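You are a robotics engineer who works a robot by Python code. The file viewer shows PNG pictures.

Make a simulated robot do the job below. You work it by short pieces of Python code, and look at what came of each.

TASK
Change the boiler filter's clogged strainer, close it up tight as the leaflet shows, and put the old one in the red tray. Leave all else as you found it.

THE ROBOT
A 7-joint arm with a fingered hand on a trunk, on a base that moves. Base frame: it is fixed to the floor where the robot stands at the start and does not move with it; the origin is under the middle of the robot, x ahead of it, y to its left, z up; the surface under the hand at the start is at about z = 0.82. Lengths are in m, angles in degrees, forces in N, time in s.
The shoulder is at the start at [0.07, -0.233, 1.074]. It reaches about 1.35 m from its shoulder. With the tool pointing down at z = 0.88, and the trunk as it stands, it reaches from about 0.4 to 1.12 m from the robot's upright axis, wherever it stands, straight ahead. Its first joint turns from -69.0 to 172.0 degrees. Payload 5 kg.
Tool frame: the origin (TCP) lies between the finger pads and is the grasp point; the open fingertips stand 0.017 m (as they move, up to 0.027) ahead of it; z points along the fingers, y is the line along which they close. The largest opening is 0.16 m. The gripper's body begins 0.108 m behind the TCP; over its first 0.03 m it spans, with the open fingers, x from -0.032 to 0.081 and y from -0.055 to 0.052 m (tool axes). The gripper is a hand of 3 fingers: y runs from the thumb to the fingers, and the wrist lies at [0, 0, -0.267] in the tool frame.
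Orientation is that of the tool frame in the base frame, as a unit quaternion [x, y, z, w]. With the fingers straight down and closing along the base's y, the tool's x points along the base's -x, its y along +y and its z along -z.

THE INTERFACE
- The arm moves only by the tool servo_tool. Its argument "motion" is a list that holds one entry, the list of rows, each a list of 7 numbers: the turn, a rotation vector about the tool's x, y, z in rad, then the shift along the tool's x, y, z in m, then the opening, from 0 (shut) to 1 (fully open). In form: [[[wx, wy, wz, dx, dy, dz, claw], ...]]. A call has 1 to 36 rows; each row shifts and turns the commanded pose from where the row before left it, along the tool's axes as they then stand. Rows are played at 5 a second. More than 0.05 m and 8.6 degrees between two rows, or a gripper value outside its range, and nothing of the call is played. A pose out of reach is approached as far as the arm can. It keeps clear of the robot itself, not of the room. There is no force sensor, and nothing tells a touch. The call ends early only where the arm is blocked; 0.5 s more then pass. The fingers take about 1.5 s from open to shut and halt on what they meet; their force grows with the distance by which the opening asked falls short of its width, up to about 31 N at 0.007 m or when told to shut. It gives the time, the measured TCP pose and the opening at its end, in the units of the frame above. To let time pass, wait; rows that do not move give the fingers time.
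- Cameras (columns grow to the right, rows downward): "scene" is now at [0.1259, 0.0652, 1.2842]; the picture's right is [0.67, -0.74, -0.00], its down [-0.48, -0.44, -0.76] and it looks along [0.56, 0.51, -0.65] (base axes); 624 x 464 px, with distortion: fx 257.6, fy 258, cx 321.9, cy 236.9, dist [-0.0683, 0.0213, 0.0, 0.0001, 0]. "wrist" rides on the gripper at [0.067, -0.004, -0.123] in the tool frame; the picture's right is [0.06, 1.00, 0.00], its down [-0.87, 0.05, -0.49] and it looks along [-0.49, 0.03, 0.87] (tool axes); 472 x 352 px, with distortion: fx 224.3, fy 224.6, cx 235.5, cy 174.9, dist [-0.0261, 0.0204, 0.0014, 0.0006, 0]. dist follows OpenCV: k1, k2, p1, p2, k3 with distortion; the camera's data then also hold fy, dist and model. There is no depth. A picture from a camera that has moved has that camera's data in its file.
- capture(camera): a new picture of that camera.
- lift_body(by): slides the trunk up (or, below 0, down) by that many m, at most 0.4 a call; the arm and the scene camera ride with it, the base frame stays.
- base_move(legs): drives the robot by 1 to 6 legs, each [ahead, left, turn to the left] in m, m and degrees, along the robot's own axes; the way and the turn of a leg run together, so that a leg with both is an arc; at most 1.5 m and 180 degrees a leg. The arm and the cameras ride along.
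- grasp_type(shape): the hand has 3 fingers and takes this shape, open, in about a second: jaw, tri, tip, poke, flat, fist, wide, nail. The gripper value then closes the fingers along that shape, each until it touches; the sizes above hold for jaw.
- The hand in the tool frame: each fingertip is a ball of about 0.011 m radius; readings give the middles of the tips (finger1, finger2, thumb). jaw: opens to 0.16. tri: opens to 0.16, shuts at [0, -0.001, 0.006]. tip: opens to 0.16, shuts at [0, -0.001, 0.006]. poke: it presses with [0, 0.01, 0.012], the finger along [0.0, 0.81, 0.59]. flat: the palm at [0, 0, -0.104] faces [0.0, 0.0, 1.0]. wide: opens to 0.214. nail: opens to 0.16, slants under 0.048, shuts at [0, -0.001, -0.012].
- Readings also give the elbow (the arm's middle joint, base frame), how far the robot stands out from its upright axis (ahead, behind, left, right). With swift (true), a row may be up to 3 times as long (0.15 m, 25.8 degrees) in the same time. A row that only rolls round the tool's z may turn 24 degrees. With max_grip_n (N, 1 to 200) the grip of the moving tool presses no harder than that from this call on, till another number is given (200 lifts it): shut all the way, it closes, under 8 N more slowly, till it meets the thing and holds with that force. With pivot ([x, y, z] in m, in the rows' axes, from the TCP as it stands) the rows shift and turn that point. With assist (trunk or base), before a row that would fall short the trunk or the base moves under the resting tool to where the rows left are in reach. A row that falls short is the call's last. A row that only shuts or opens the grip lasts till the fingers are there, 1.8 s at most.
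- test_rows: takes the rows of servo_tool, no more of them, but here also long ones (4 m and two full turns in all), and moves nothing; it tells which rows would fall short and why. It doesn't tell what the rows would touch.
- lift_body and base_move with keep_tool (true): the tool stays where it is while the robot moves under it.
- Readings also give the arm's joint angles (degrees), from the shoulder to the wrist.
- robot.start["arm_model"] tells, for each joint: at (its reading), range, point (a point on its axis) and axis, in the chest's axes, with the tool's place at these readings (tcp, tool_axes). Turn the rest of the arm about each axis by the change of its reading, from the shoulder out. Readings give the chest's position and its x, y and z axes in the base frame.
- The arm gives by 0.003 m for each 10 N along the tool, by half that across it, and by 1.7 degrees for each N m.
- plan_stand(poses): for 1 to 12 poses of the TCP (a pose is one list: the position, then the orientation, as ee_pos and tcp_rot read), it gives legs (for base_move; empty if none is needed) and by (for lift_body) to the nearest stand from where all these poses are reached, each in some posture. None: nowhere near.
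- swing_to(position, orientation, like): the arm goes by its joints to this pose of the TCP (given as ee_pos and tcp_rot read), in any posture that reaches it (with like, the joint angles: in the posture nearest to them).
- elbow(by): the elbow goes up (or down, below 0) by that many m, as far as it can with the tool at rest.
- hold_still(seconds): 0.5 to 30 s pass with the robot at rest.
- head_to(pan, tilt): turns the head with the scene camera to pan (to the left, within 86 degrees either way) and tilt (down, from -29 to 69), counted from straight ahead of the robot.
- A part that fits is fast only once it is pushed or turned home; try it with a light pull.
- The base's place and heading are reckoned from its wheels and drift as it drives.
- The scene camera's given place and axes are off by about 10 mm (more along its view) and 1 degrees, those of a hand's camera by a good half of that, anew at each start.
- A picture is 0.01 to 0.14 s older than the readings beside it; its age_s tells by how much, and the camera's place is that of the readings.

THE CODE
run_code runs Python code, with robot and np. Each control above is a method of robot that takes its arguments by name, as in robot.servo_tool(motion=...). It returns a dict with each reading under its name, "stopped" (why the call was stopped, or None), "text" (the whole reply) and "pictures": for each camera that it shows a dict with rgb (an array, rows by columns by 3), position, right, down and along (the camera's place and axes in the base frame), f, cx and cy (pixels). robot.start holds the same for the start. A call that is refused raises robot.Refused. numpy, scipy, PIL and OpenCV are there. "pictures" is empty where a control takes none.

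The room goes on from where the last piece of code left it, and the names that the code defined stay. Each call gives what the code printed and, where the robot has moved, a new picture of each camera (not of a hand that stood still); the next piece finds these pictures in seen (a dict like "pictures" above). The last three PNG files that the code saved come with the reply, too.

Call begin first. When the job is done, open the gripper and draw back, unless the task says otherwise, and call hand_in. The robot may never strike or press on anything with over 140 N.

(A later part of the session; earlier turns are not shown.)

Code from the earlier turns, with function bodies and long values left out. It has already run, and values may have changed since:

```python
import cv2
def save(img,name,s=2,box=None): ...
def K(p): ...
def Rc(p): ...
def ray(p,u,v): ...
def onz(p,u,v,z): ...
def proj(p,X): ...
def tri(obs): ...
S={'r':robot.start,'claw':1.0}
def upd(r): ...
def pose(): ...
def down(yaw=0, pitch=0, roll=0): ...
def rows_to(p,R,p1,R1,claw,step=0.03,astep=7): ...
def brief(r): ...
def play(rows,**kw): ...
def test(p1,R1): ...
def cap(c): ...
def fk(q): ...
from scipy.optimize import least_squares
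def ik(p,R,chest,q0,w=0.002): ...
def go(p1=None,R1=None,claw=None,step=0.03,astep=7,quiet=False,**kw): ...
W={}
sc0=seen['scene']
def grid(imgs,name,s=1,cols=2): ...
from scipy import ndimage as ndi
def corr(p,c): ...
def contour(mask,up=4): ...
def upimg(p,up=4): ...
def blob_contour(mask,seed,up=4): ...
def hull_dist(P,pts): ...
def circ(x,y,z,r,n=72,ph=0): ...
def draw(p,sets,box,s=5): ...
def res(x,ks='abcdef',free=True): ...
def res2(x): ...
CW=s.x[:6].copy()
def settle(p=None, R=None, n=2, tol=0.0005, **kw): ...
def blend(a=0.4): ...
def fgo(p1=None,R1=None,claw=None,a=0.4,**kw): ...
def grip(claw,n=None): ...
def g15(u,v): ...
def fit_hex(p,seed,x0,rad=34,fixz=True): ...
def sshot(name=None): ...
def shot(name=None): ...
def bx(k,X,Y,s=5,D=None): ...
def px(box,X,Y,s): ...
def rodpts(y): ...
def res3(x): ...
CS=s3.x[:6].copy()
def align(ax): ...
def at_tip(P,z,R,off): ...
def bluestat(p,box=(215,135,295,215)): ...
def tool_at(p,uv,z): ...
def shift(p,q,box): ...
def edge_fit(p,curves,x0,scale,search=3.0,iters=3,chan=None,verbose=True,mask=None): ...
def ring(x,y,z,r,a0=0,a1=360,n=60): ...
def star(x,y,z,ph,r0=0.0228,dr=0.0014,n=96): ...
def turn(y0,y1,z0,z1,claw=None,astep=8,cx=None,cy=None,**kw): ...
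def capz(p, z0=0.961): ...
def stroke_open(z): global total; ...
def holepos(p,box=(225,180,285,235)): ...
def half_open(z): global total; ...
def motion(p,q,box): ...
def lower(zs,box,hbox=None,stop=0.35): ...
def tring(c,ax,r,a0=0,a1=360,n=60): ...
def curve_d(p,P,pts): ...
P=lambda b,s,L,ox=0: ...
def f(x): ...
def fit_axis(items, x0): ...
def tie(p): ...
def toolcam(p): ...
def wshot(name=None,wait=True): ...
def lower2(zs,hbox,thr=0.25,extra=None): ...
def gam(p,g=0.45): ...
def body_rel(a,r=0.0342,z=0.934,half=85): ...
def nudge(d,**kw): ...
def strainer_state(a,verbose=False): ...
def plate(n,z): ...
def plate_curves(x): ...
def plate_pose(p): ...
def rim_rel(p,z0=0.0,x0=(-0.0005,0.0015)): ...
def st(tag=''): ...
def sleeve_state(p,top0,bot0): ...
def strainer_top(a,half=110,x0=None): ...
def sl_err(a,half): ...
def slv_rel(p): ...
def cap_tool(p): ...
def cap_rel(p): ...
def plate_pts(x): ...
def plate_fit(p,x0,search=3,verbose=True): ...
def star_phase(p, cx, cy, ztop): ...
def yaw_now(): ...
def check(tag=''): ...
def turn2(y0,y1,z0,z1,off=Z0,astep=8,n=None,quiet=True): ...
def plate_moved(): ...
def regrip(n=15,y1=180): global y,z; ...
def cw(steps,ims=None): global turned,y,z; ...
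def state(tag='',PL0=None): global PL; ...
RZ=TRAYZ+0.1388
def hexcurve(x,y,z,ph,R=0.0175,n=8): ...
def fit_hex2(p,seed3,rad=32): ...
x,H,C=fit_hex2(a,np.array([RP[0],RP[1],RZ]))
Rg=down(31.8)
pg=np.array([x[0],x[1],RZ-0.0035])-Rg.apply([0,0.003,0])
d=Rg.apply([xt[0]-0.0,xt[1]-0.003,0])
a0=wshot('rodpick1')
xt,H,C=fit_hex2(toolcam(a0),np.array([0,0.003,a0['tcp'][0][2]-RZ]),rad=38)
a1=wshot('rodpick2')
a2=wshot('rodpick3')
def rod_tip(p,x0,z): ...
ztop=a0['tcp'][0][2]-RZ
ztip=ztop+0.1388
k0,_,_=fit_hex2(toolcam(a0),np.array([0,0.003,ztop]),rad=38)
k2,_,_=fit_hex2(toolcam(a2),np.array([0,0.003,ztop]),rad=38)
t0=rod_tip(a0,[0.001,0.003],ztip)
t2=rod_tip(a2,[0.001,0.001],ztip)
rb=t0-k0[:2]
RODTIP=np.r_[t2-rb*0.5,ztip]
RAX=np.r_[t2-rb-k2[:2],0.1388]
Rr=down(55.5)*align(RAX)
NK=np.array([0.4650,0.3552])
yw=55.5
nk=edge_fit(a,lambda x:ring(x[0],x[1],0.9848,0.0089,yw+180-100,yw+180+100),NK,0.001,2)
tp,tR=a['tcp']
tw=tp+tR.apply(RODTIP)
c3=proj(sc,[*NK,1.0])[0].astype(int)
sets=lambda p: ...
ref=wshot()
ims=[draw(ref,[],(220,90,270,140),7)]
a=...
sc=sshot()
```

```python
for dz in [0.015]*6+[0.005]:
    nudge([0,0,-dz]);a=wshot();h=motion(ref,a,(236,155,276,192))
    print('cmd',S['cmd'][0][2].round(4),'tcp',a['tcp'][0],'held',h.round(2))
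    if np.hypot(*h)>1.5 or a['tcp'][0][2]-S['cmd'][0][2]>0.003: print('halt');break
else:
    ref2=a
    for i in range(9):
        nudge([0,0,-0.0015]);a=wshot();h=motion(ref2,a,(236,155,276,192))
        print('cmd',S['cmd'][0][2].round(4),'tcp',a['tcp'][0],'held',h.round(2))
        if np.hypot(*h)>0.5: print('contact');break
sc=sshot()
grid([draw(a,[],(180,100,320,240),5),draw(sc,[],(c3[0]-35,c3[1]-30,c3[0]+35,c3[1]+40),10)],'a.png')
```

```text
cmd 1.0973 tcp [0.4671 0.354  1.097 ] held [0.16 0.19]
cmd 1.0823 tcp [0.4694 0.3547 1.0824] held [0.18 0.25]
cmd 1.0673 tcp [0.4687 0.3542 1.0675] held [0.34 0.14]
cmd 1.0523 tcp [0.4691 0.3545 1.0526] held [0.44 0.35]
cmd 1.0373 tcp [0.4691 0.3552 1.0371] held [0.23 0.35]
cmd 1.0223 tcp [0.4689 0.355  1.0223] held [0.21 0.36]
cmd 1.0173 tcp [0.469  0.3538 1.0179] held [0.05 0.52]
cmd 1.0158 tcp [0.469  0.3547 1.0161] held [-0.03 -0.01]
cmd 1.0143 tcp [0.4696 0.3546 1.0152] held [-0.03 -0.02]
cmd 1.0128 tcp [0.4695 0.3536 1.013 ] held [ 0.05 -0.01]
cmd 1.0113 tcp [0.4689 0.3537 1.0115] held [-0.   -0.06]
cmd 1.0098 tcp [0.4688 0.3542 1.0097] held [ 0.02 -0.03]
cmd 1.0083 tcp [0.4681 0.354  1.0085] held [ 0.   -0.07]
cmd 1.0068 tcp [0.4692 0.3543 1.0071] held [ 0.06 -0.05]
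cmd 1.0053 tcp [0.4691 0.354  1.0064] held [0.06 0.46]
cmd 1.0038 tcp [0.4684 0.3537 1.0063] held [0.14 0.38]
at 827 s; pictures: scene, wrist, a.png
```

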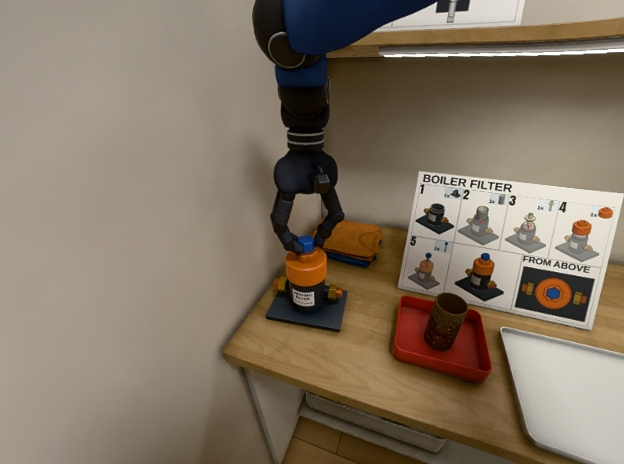

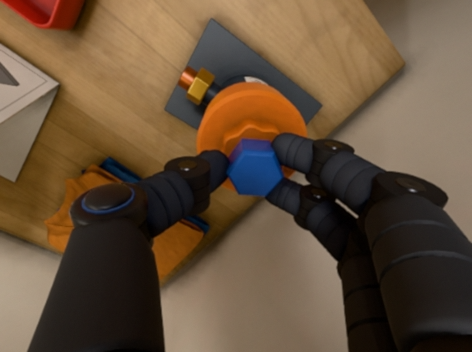

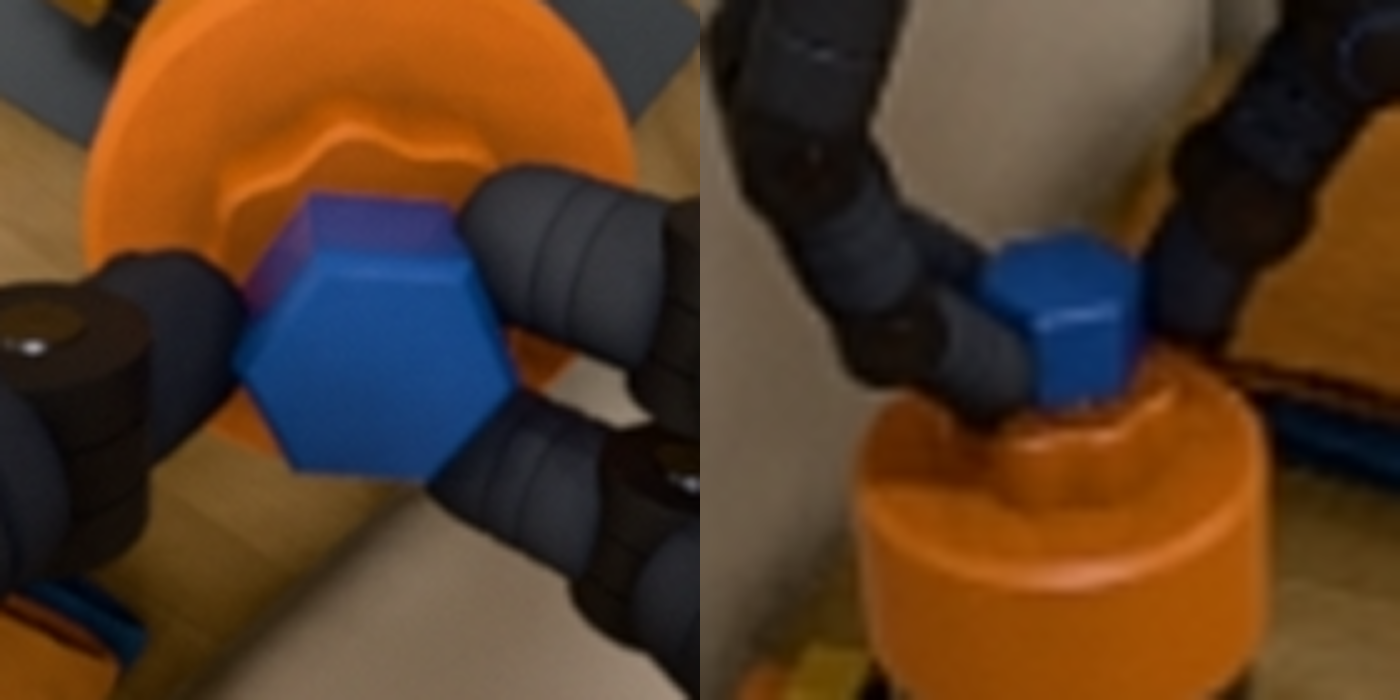

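```python
nudge([0,0,0.0017])
for cl in (0.135,0.16,0.185,0.21,0.25,0.36): play([[0,0,0,0,0,0,cl]]*2)
fgo(S['cmd'][0]+[0,0,0.055],step=0.012)
fgo([0.465,0.365,1.06],down(19),0.65);fa=wshot('fin_a')
fgo([0.43,0.35,1.04],down(19,10));ff=wshot('fin_f')
fgo([0.465,0.30,1.07],down(19))
fgo([0.485,0.29,1.05],down(109,10),astep=8);fe=wshot('fin_e')
robot.head_to(pan=35,tilt=35);sf=sshot()
grid([draw(p,[],(160,40,320,225),3) for p in (W['a'],W['f'],W['e'],fa,ff,fe)],'a.png',1,3)
grid([draw(sc0,[],(245,210,345,320),7),draw(sf,[],(245,210,345,320),7)],'b.png')
```

```text
t 833.0 pos [0.47   0.3526 1.0603] ypr [55.6 -0.1  1.2] gap 0.0576 J [142.2, -10.4, -99.0, 96.8, -59.1, 48.3, 61.7] elb [0.4069, -0.0954, 1.5021] stop None
   err mm [ 0.9 -1.2 -0.2] deg [ 0.07 -0.04  0.08]
t 834.7 pos [0.4656 0.3662 1.0606] ypr [18.9  0.1 -0.5] gap 0.1012 J [138.9, -12.4, -94.6, 94.1, -68.1, 45.9, 94.8] elb [0.4242, -0.0757, 1.4785] stop None
   err mm [0.6 1.2 0.6] deg [-0.45 -0.08 -0.13]
t 836.0 pos [0.4285 0.3507 1.04  ] ypr [ 18.9 -10.    0.1] gap 0.1012 J [139.8, -10.2, -90.3, 105.9, -66.0, 33.6, 105.9] elb [0.4194, -0.0984, 1.4911] stop None
   err mm [-1.5  0.7  0. ] deg [ 0.07  0.01 -0.05]
t 837.5 pos [0.4638 0.2975 1.0695] ypr [19.2 -0.2  0.2] gap 0.1013 J [138.6, -5.1, -93.5, 102.3, -67.9, 44.6, 96.0] elb [0.4388, -0.1475, 1.4905] stop None
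   err mm [-1.2 -2.5 -0.5] deg [ 0.24 -0.08  0.23]
t 840.4 pos [0.4859 0.2888 1.051 ] ypr [109.   -9.9  -0.1] gap 0.1013 J [141.0, 0.9, -102.6, 107.8, -46.6, 42.8, 13.6] elb [0.4303, -0.2038, 1.5053] stop None
   err mm [ 0.9 -1.2  1. ] deg [-0.03 -0.11 -0.06]
at 842 s; pictures: scene, wrist, a.png, b.png
```

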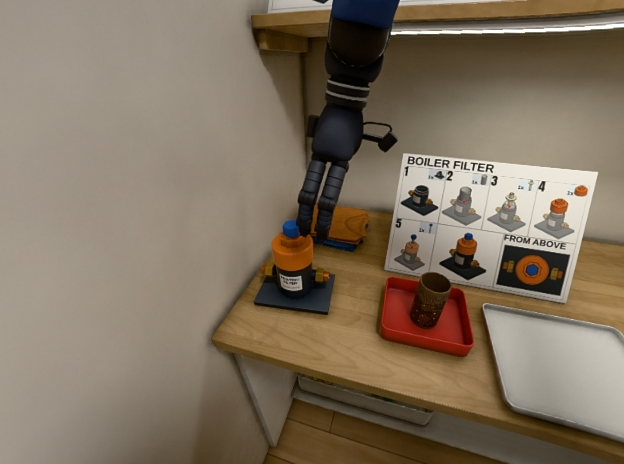

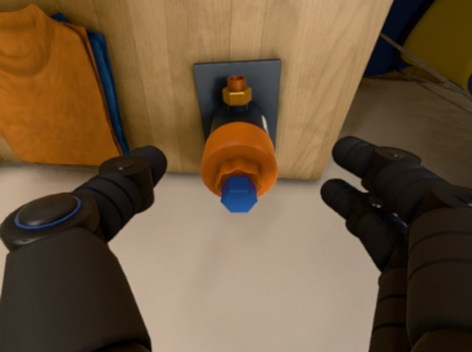

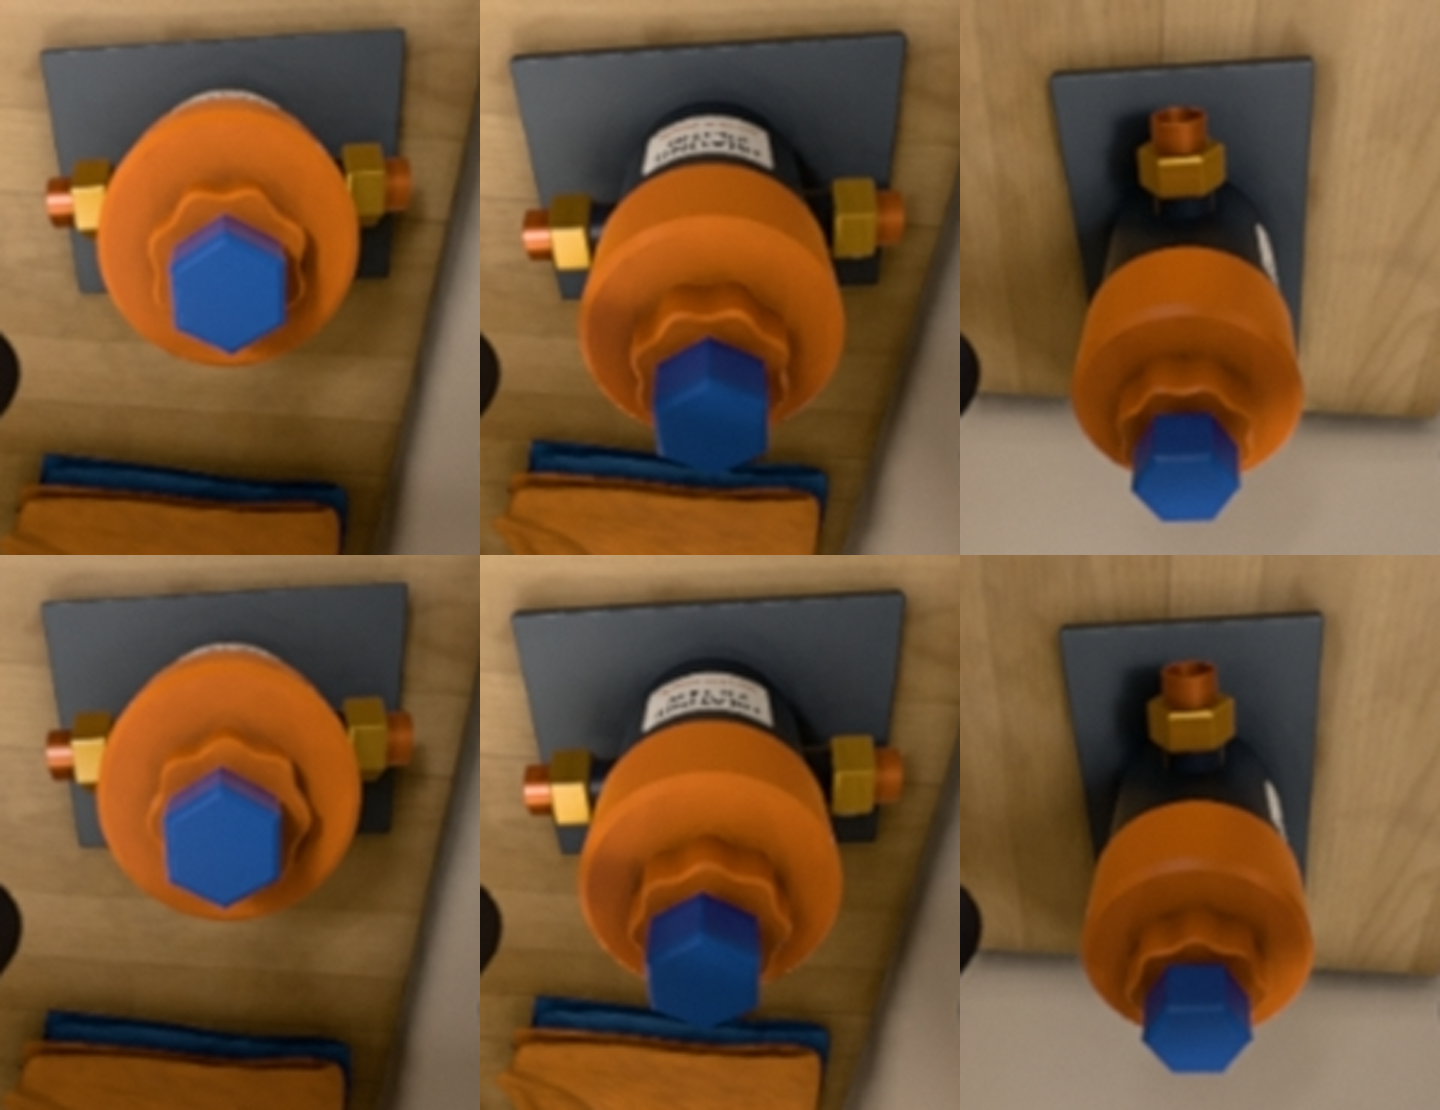

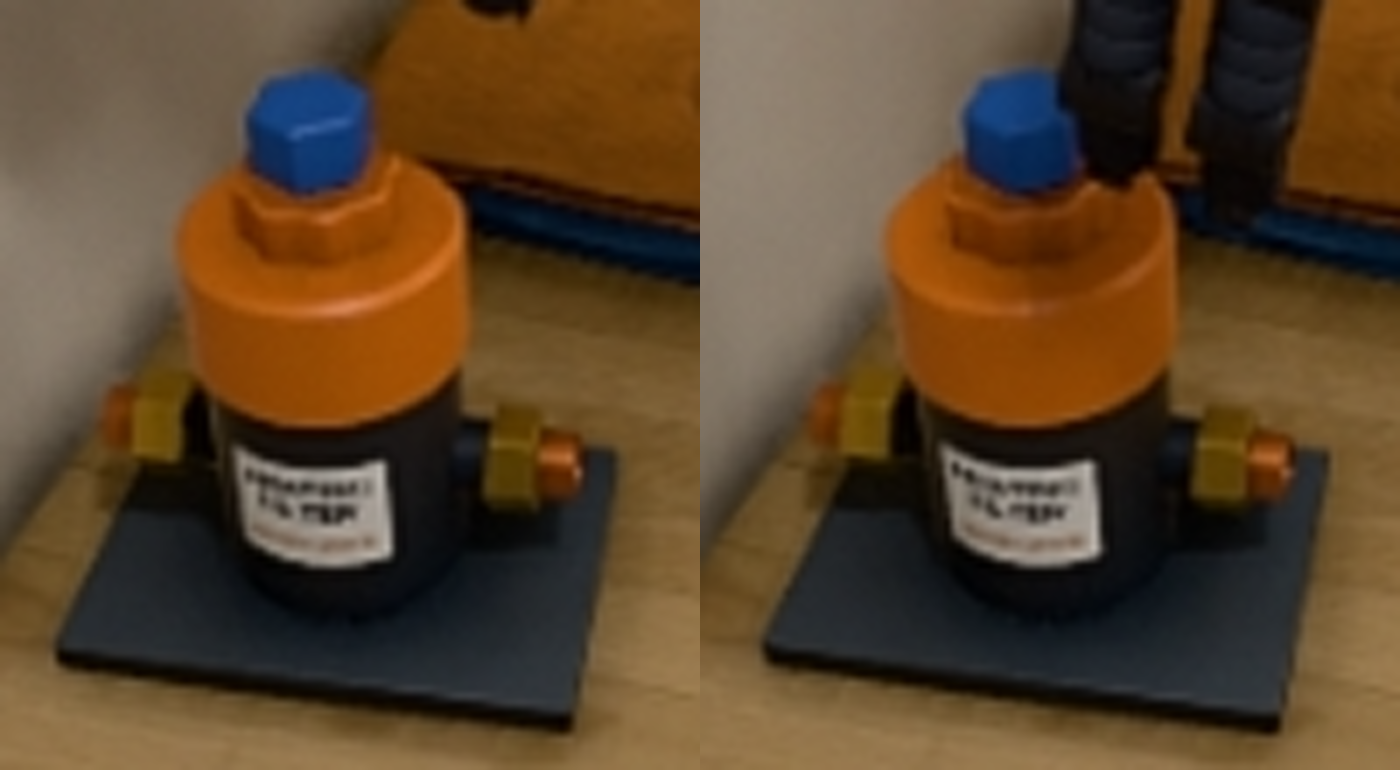

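```python
def asm(ps):
    BCs=[];OCs=[]
    for p in ps:
        seed=proj(p,[0.4645,0.356,1.005])[0]
        I=upimg(p);r,g,b=I[...,0],I[...,1],I[...,2];yy,xx=np.mgrid[:I.shape[0],:I.shape[1]]
        blue=(b>0.62*r+12)&(b>g*0.9)&(np.hypot(xx/4-seed[0],yy/4-seed[1])<29)
        Cb=blob_contour(blue,seed)[::4];org=((r-g)/(r+1)>0.42)&(r>70)|blue;org=ndi.binary_closing(org,iterations=6)
        org=ndi.binary_opening(ndi.binary_fill_holes(org),structure=cv2.getStructuringElement(cv2.MORPH_ELLIPSE,(41,41)));Co=blob_contour(org,seed)[::6]
        if len(BCs)==1: Cb=Cb[Cb[:,1]<183];Co=Co[Co[:,1]<175]
        if len(BCs)==2: Co=Co[Co[:,1]<186]
        BCs.append(Cb);OCs.append(Co)
    def f(x):
        out=[]
        for i,p in enumerate(ps):
            e=x[7+3*i:10+3*i]
            H=np.r_[circ(x[0],x[1],x[2],0.0177,6,x[3]),circ(x[0],x[1],x[2]-0.0203,0.0177,6,x[3])]+e
            Cc=np.r_[circ(x[4],x[5],x[6],0.0434),circ(x[4],x[5],x[6]-0.0404,0.0434)]+e
            out+=[hull_dist(proj(p,H),BCs[i]),hull_dist(proj(p,Cc),OCs[i]),e/0.0007]
        return np.concatenate(out)
    s=least_squares(f,np.r_[0.4645,0.356,1.009,0.44,0.4645,0.356,0.961,np.zeros(9)],loss='soft_l1',f_scale=0.5,x_scale=0.003);x=s.x
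    print('knob',x[:3],'cap',x[4:7],'knob-cap mm',((x[:3]-x[4:7])*1000).round(1),'hex',np.degrees(x[3]).round(1))
asm([corr(W[k],CW) for k in 'afe']);asm([fa,ff,fe])
```

```text
knob [0.4638 0.3579 1.0097] cap [0.4646 0.3584 0.961 ] knob-cap mm [-0.7 -0.5 48.7] hex 25.0
knob [0.4645 0.3542 1.0098] cap [0.4645 0.3563 0.9611] knob-cap mm [ 0.  -2.1 48.7] hex 23.2
at 842 s; pictures: none, as the robot has not moved
```

```python
r=fgo([0.47,0.2,1.13],down(60),0.65,astep=8)
r=fgo([0.47,0.05,1.13],down(19),1.0,astep=8)
r=robot.head_to(pan=25,tilt=35)
print(r['text'][:900])
```

```text
t 843.8 pos [0.4702 0.1995 1.1307] ypr [59.8 -0.2  0.3] gap 0.1013 J [147.1, 5.0, -98.6, 108.5, -63.2, 52.1, 52.4] elb [0.3824, -0.2458, 1.5442] stop None
   err mm [ 0.2 -0.5  0.7] deg [ 0.3   0.17 -0.16]
t 845.6 pos [0.4711 0.0506 1.1286] ypr [19.1 -0.2 -0.2] gap 0.1596 J [146.2, 19.7, -97.7, 120.4, -69.8, 50.6, 87.5] elb [0.3751, -0.3889, 1.5238] stop None
   err mm [ 1.1  0.6 -1.4] deg [-0.08 -0.24  0.11]
time_s: 846.7
ee_pos: [0.4698, 0.0499, 1.1293]
tcp_rot: [-0.166, 0.986, -0.001, 0.001]
finger_gap: 0.1596
shape: jaw
fingertips: [[0.0157, 0.0899, 0.0061], [-0.0158, 0.0905, 0.006], [-0.0005, -0.092, 0.0047]]
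joint angles: [146.2, 19.7, -97.8, 120.4, -69.8, 50.6, 87.4]
elbow: [0.3749, -0.3862, 1.5206]
trunk travel left (down, up): [-0.464, 0.476]
robot x, y, heading: [0.002, -0.0012, 0.0]
stands out: [0.531, 0.28, 0.28, 0.468]
chest position: [0.0032, -0.002, 1.0749]
chest axes: [[1.0, 0.0, -0.0031], [0.0, 1.0, 0.0023], [0.0031, -0.0023, 1.0]]
head pan, tilt: [25.1, 34.9]
at 847 s; pictures: scene, wrist
```

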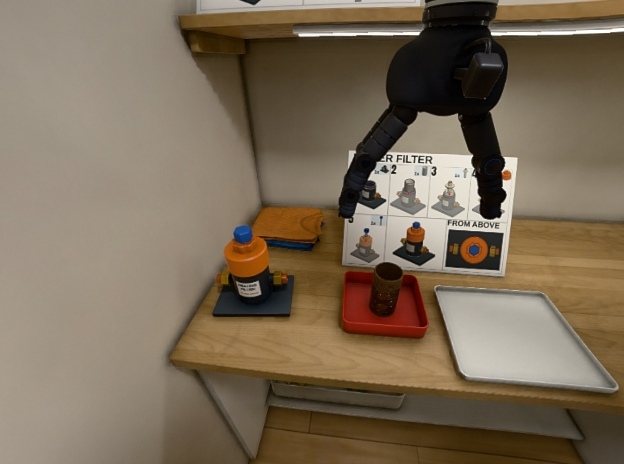

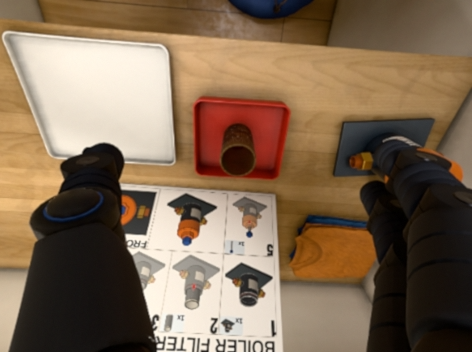

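```python
from PIL import Image
im=Image.fromarray(seen['scene']['rgb'])
im.crop((190,140,530,350)).resize((1360,840),Image.LANCZOS).save('final.png')
im0=Image.fromarray(robot.start['pictures']['scene']['rgb'])
im0.resize((1248,928),Image.LANCZOS).save('start.png')
```

```text
at 847 s; pictures: final.png, start.png
```

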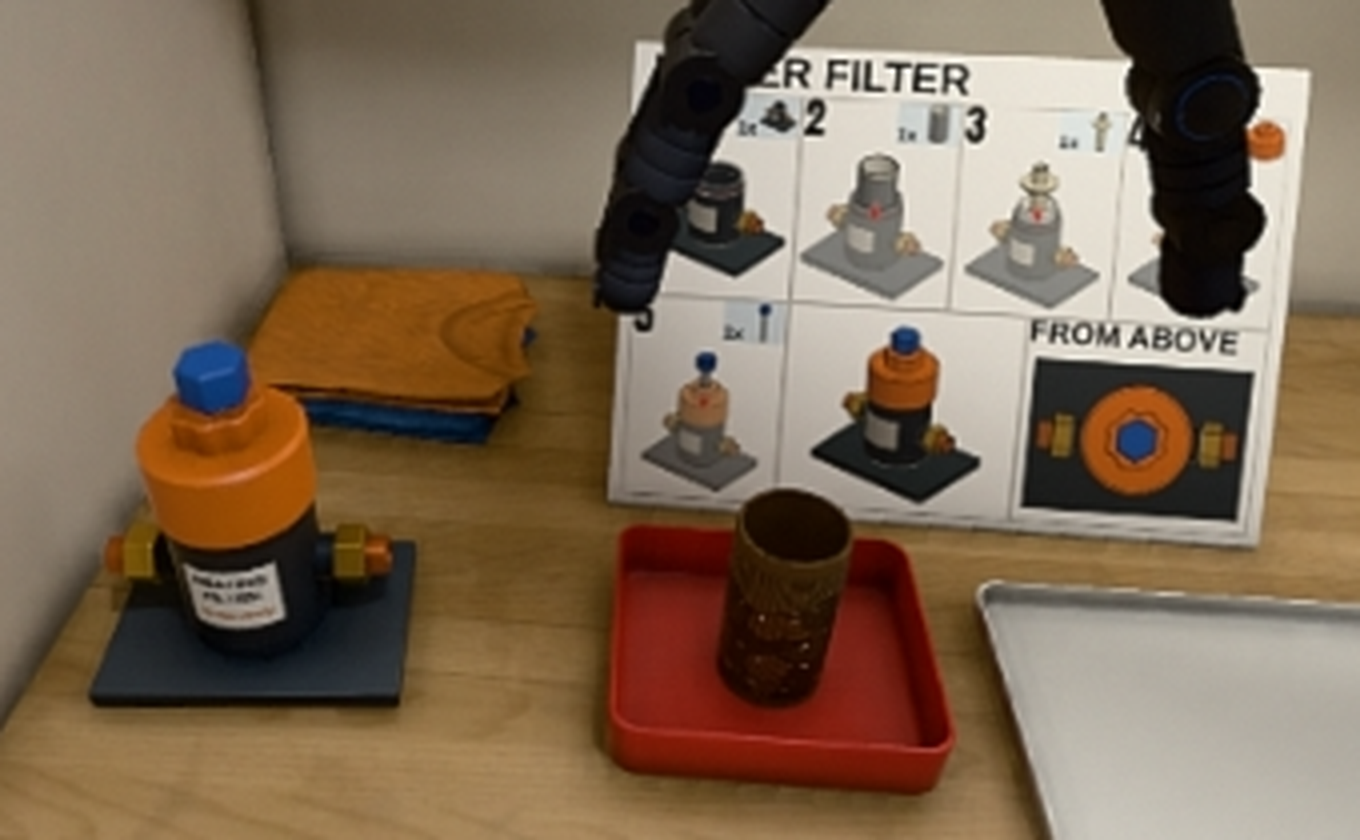

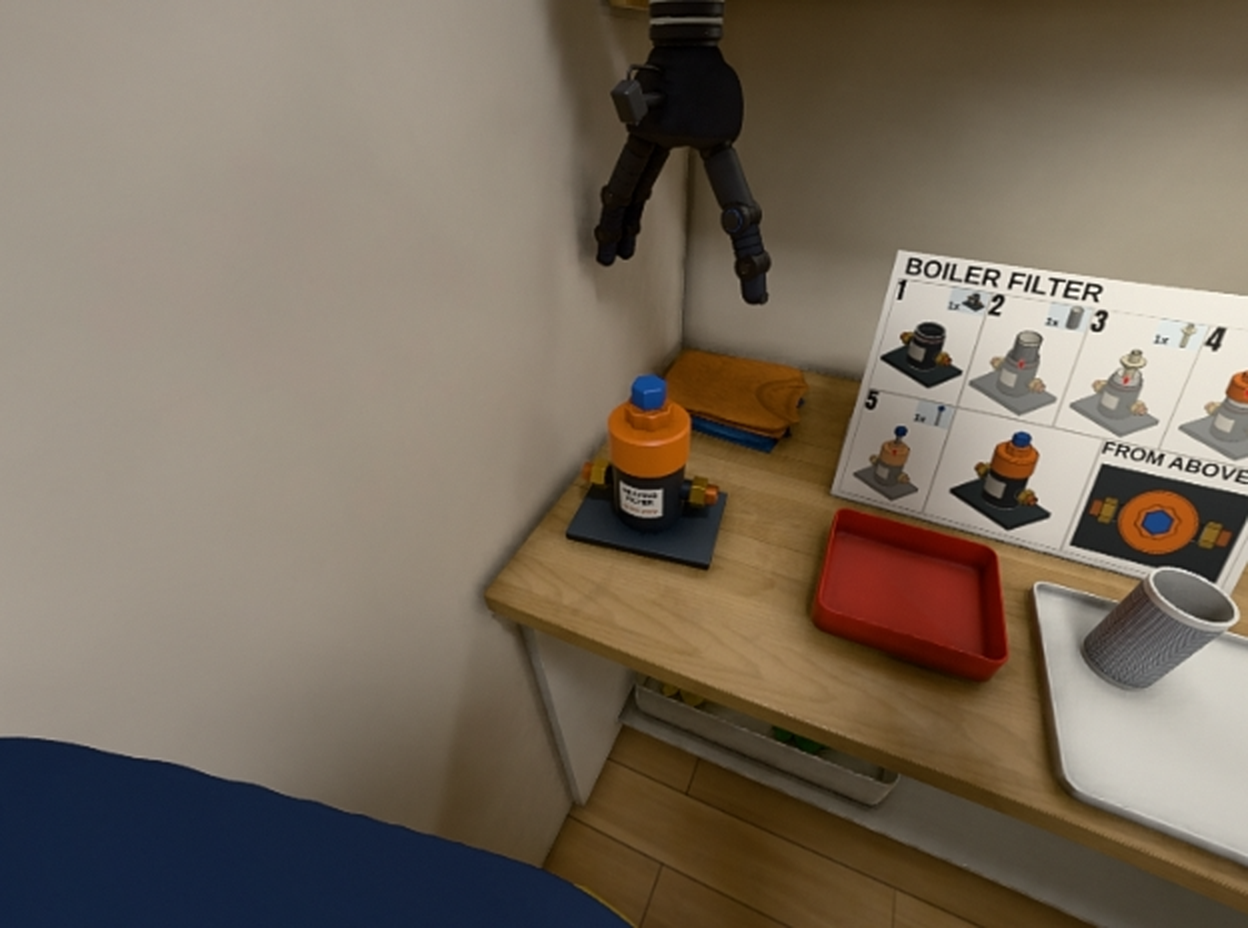

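Request:
hand_in()

```text
Handed in.
```

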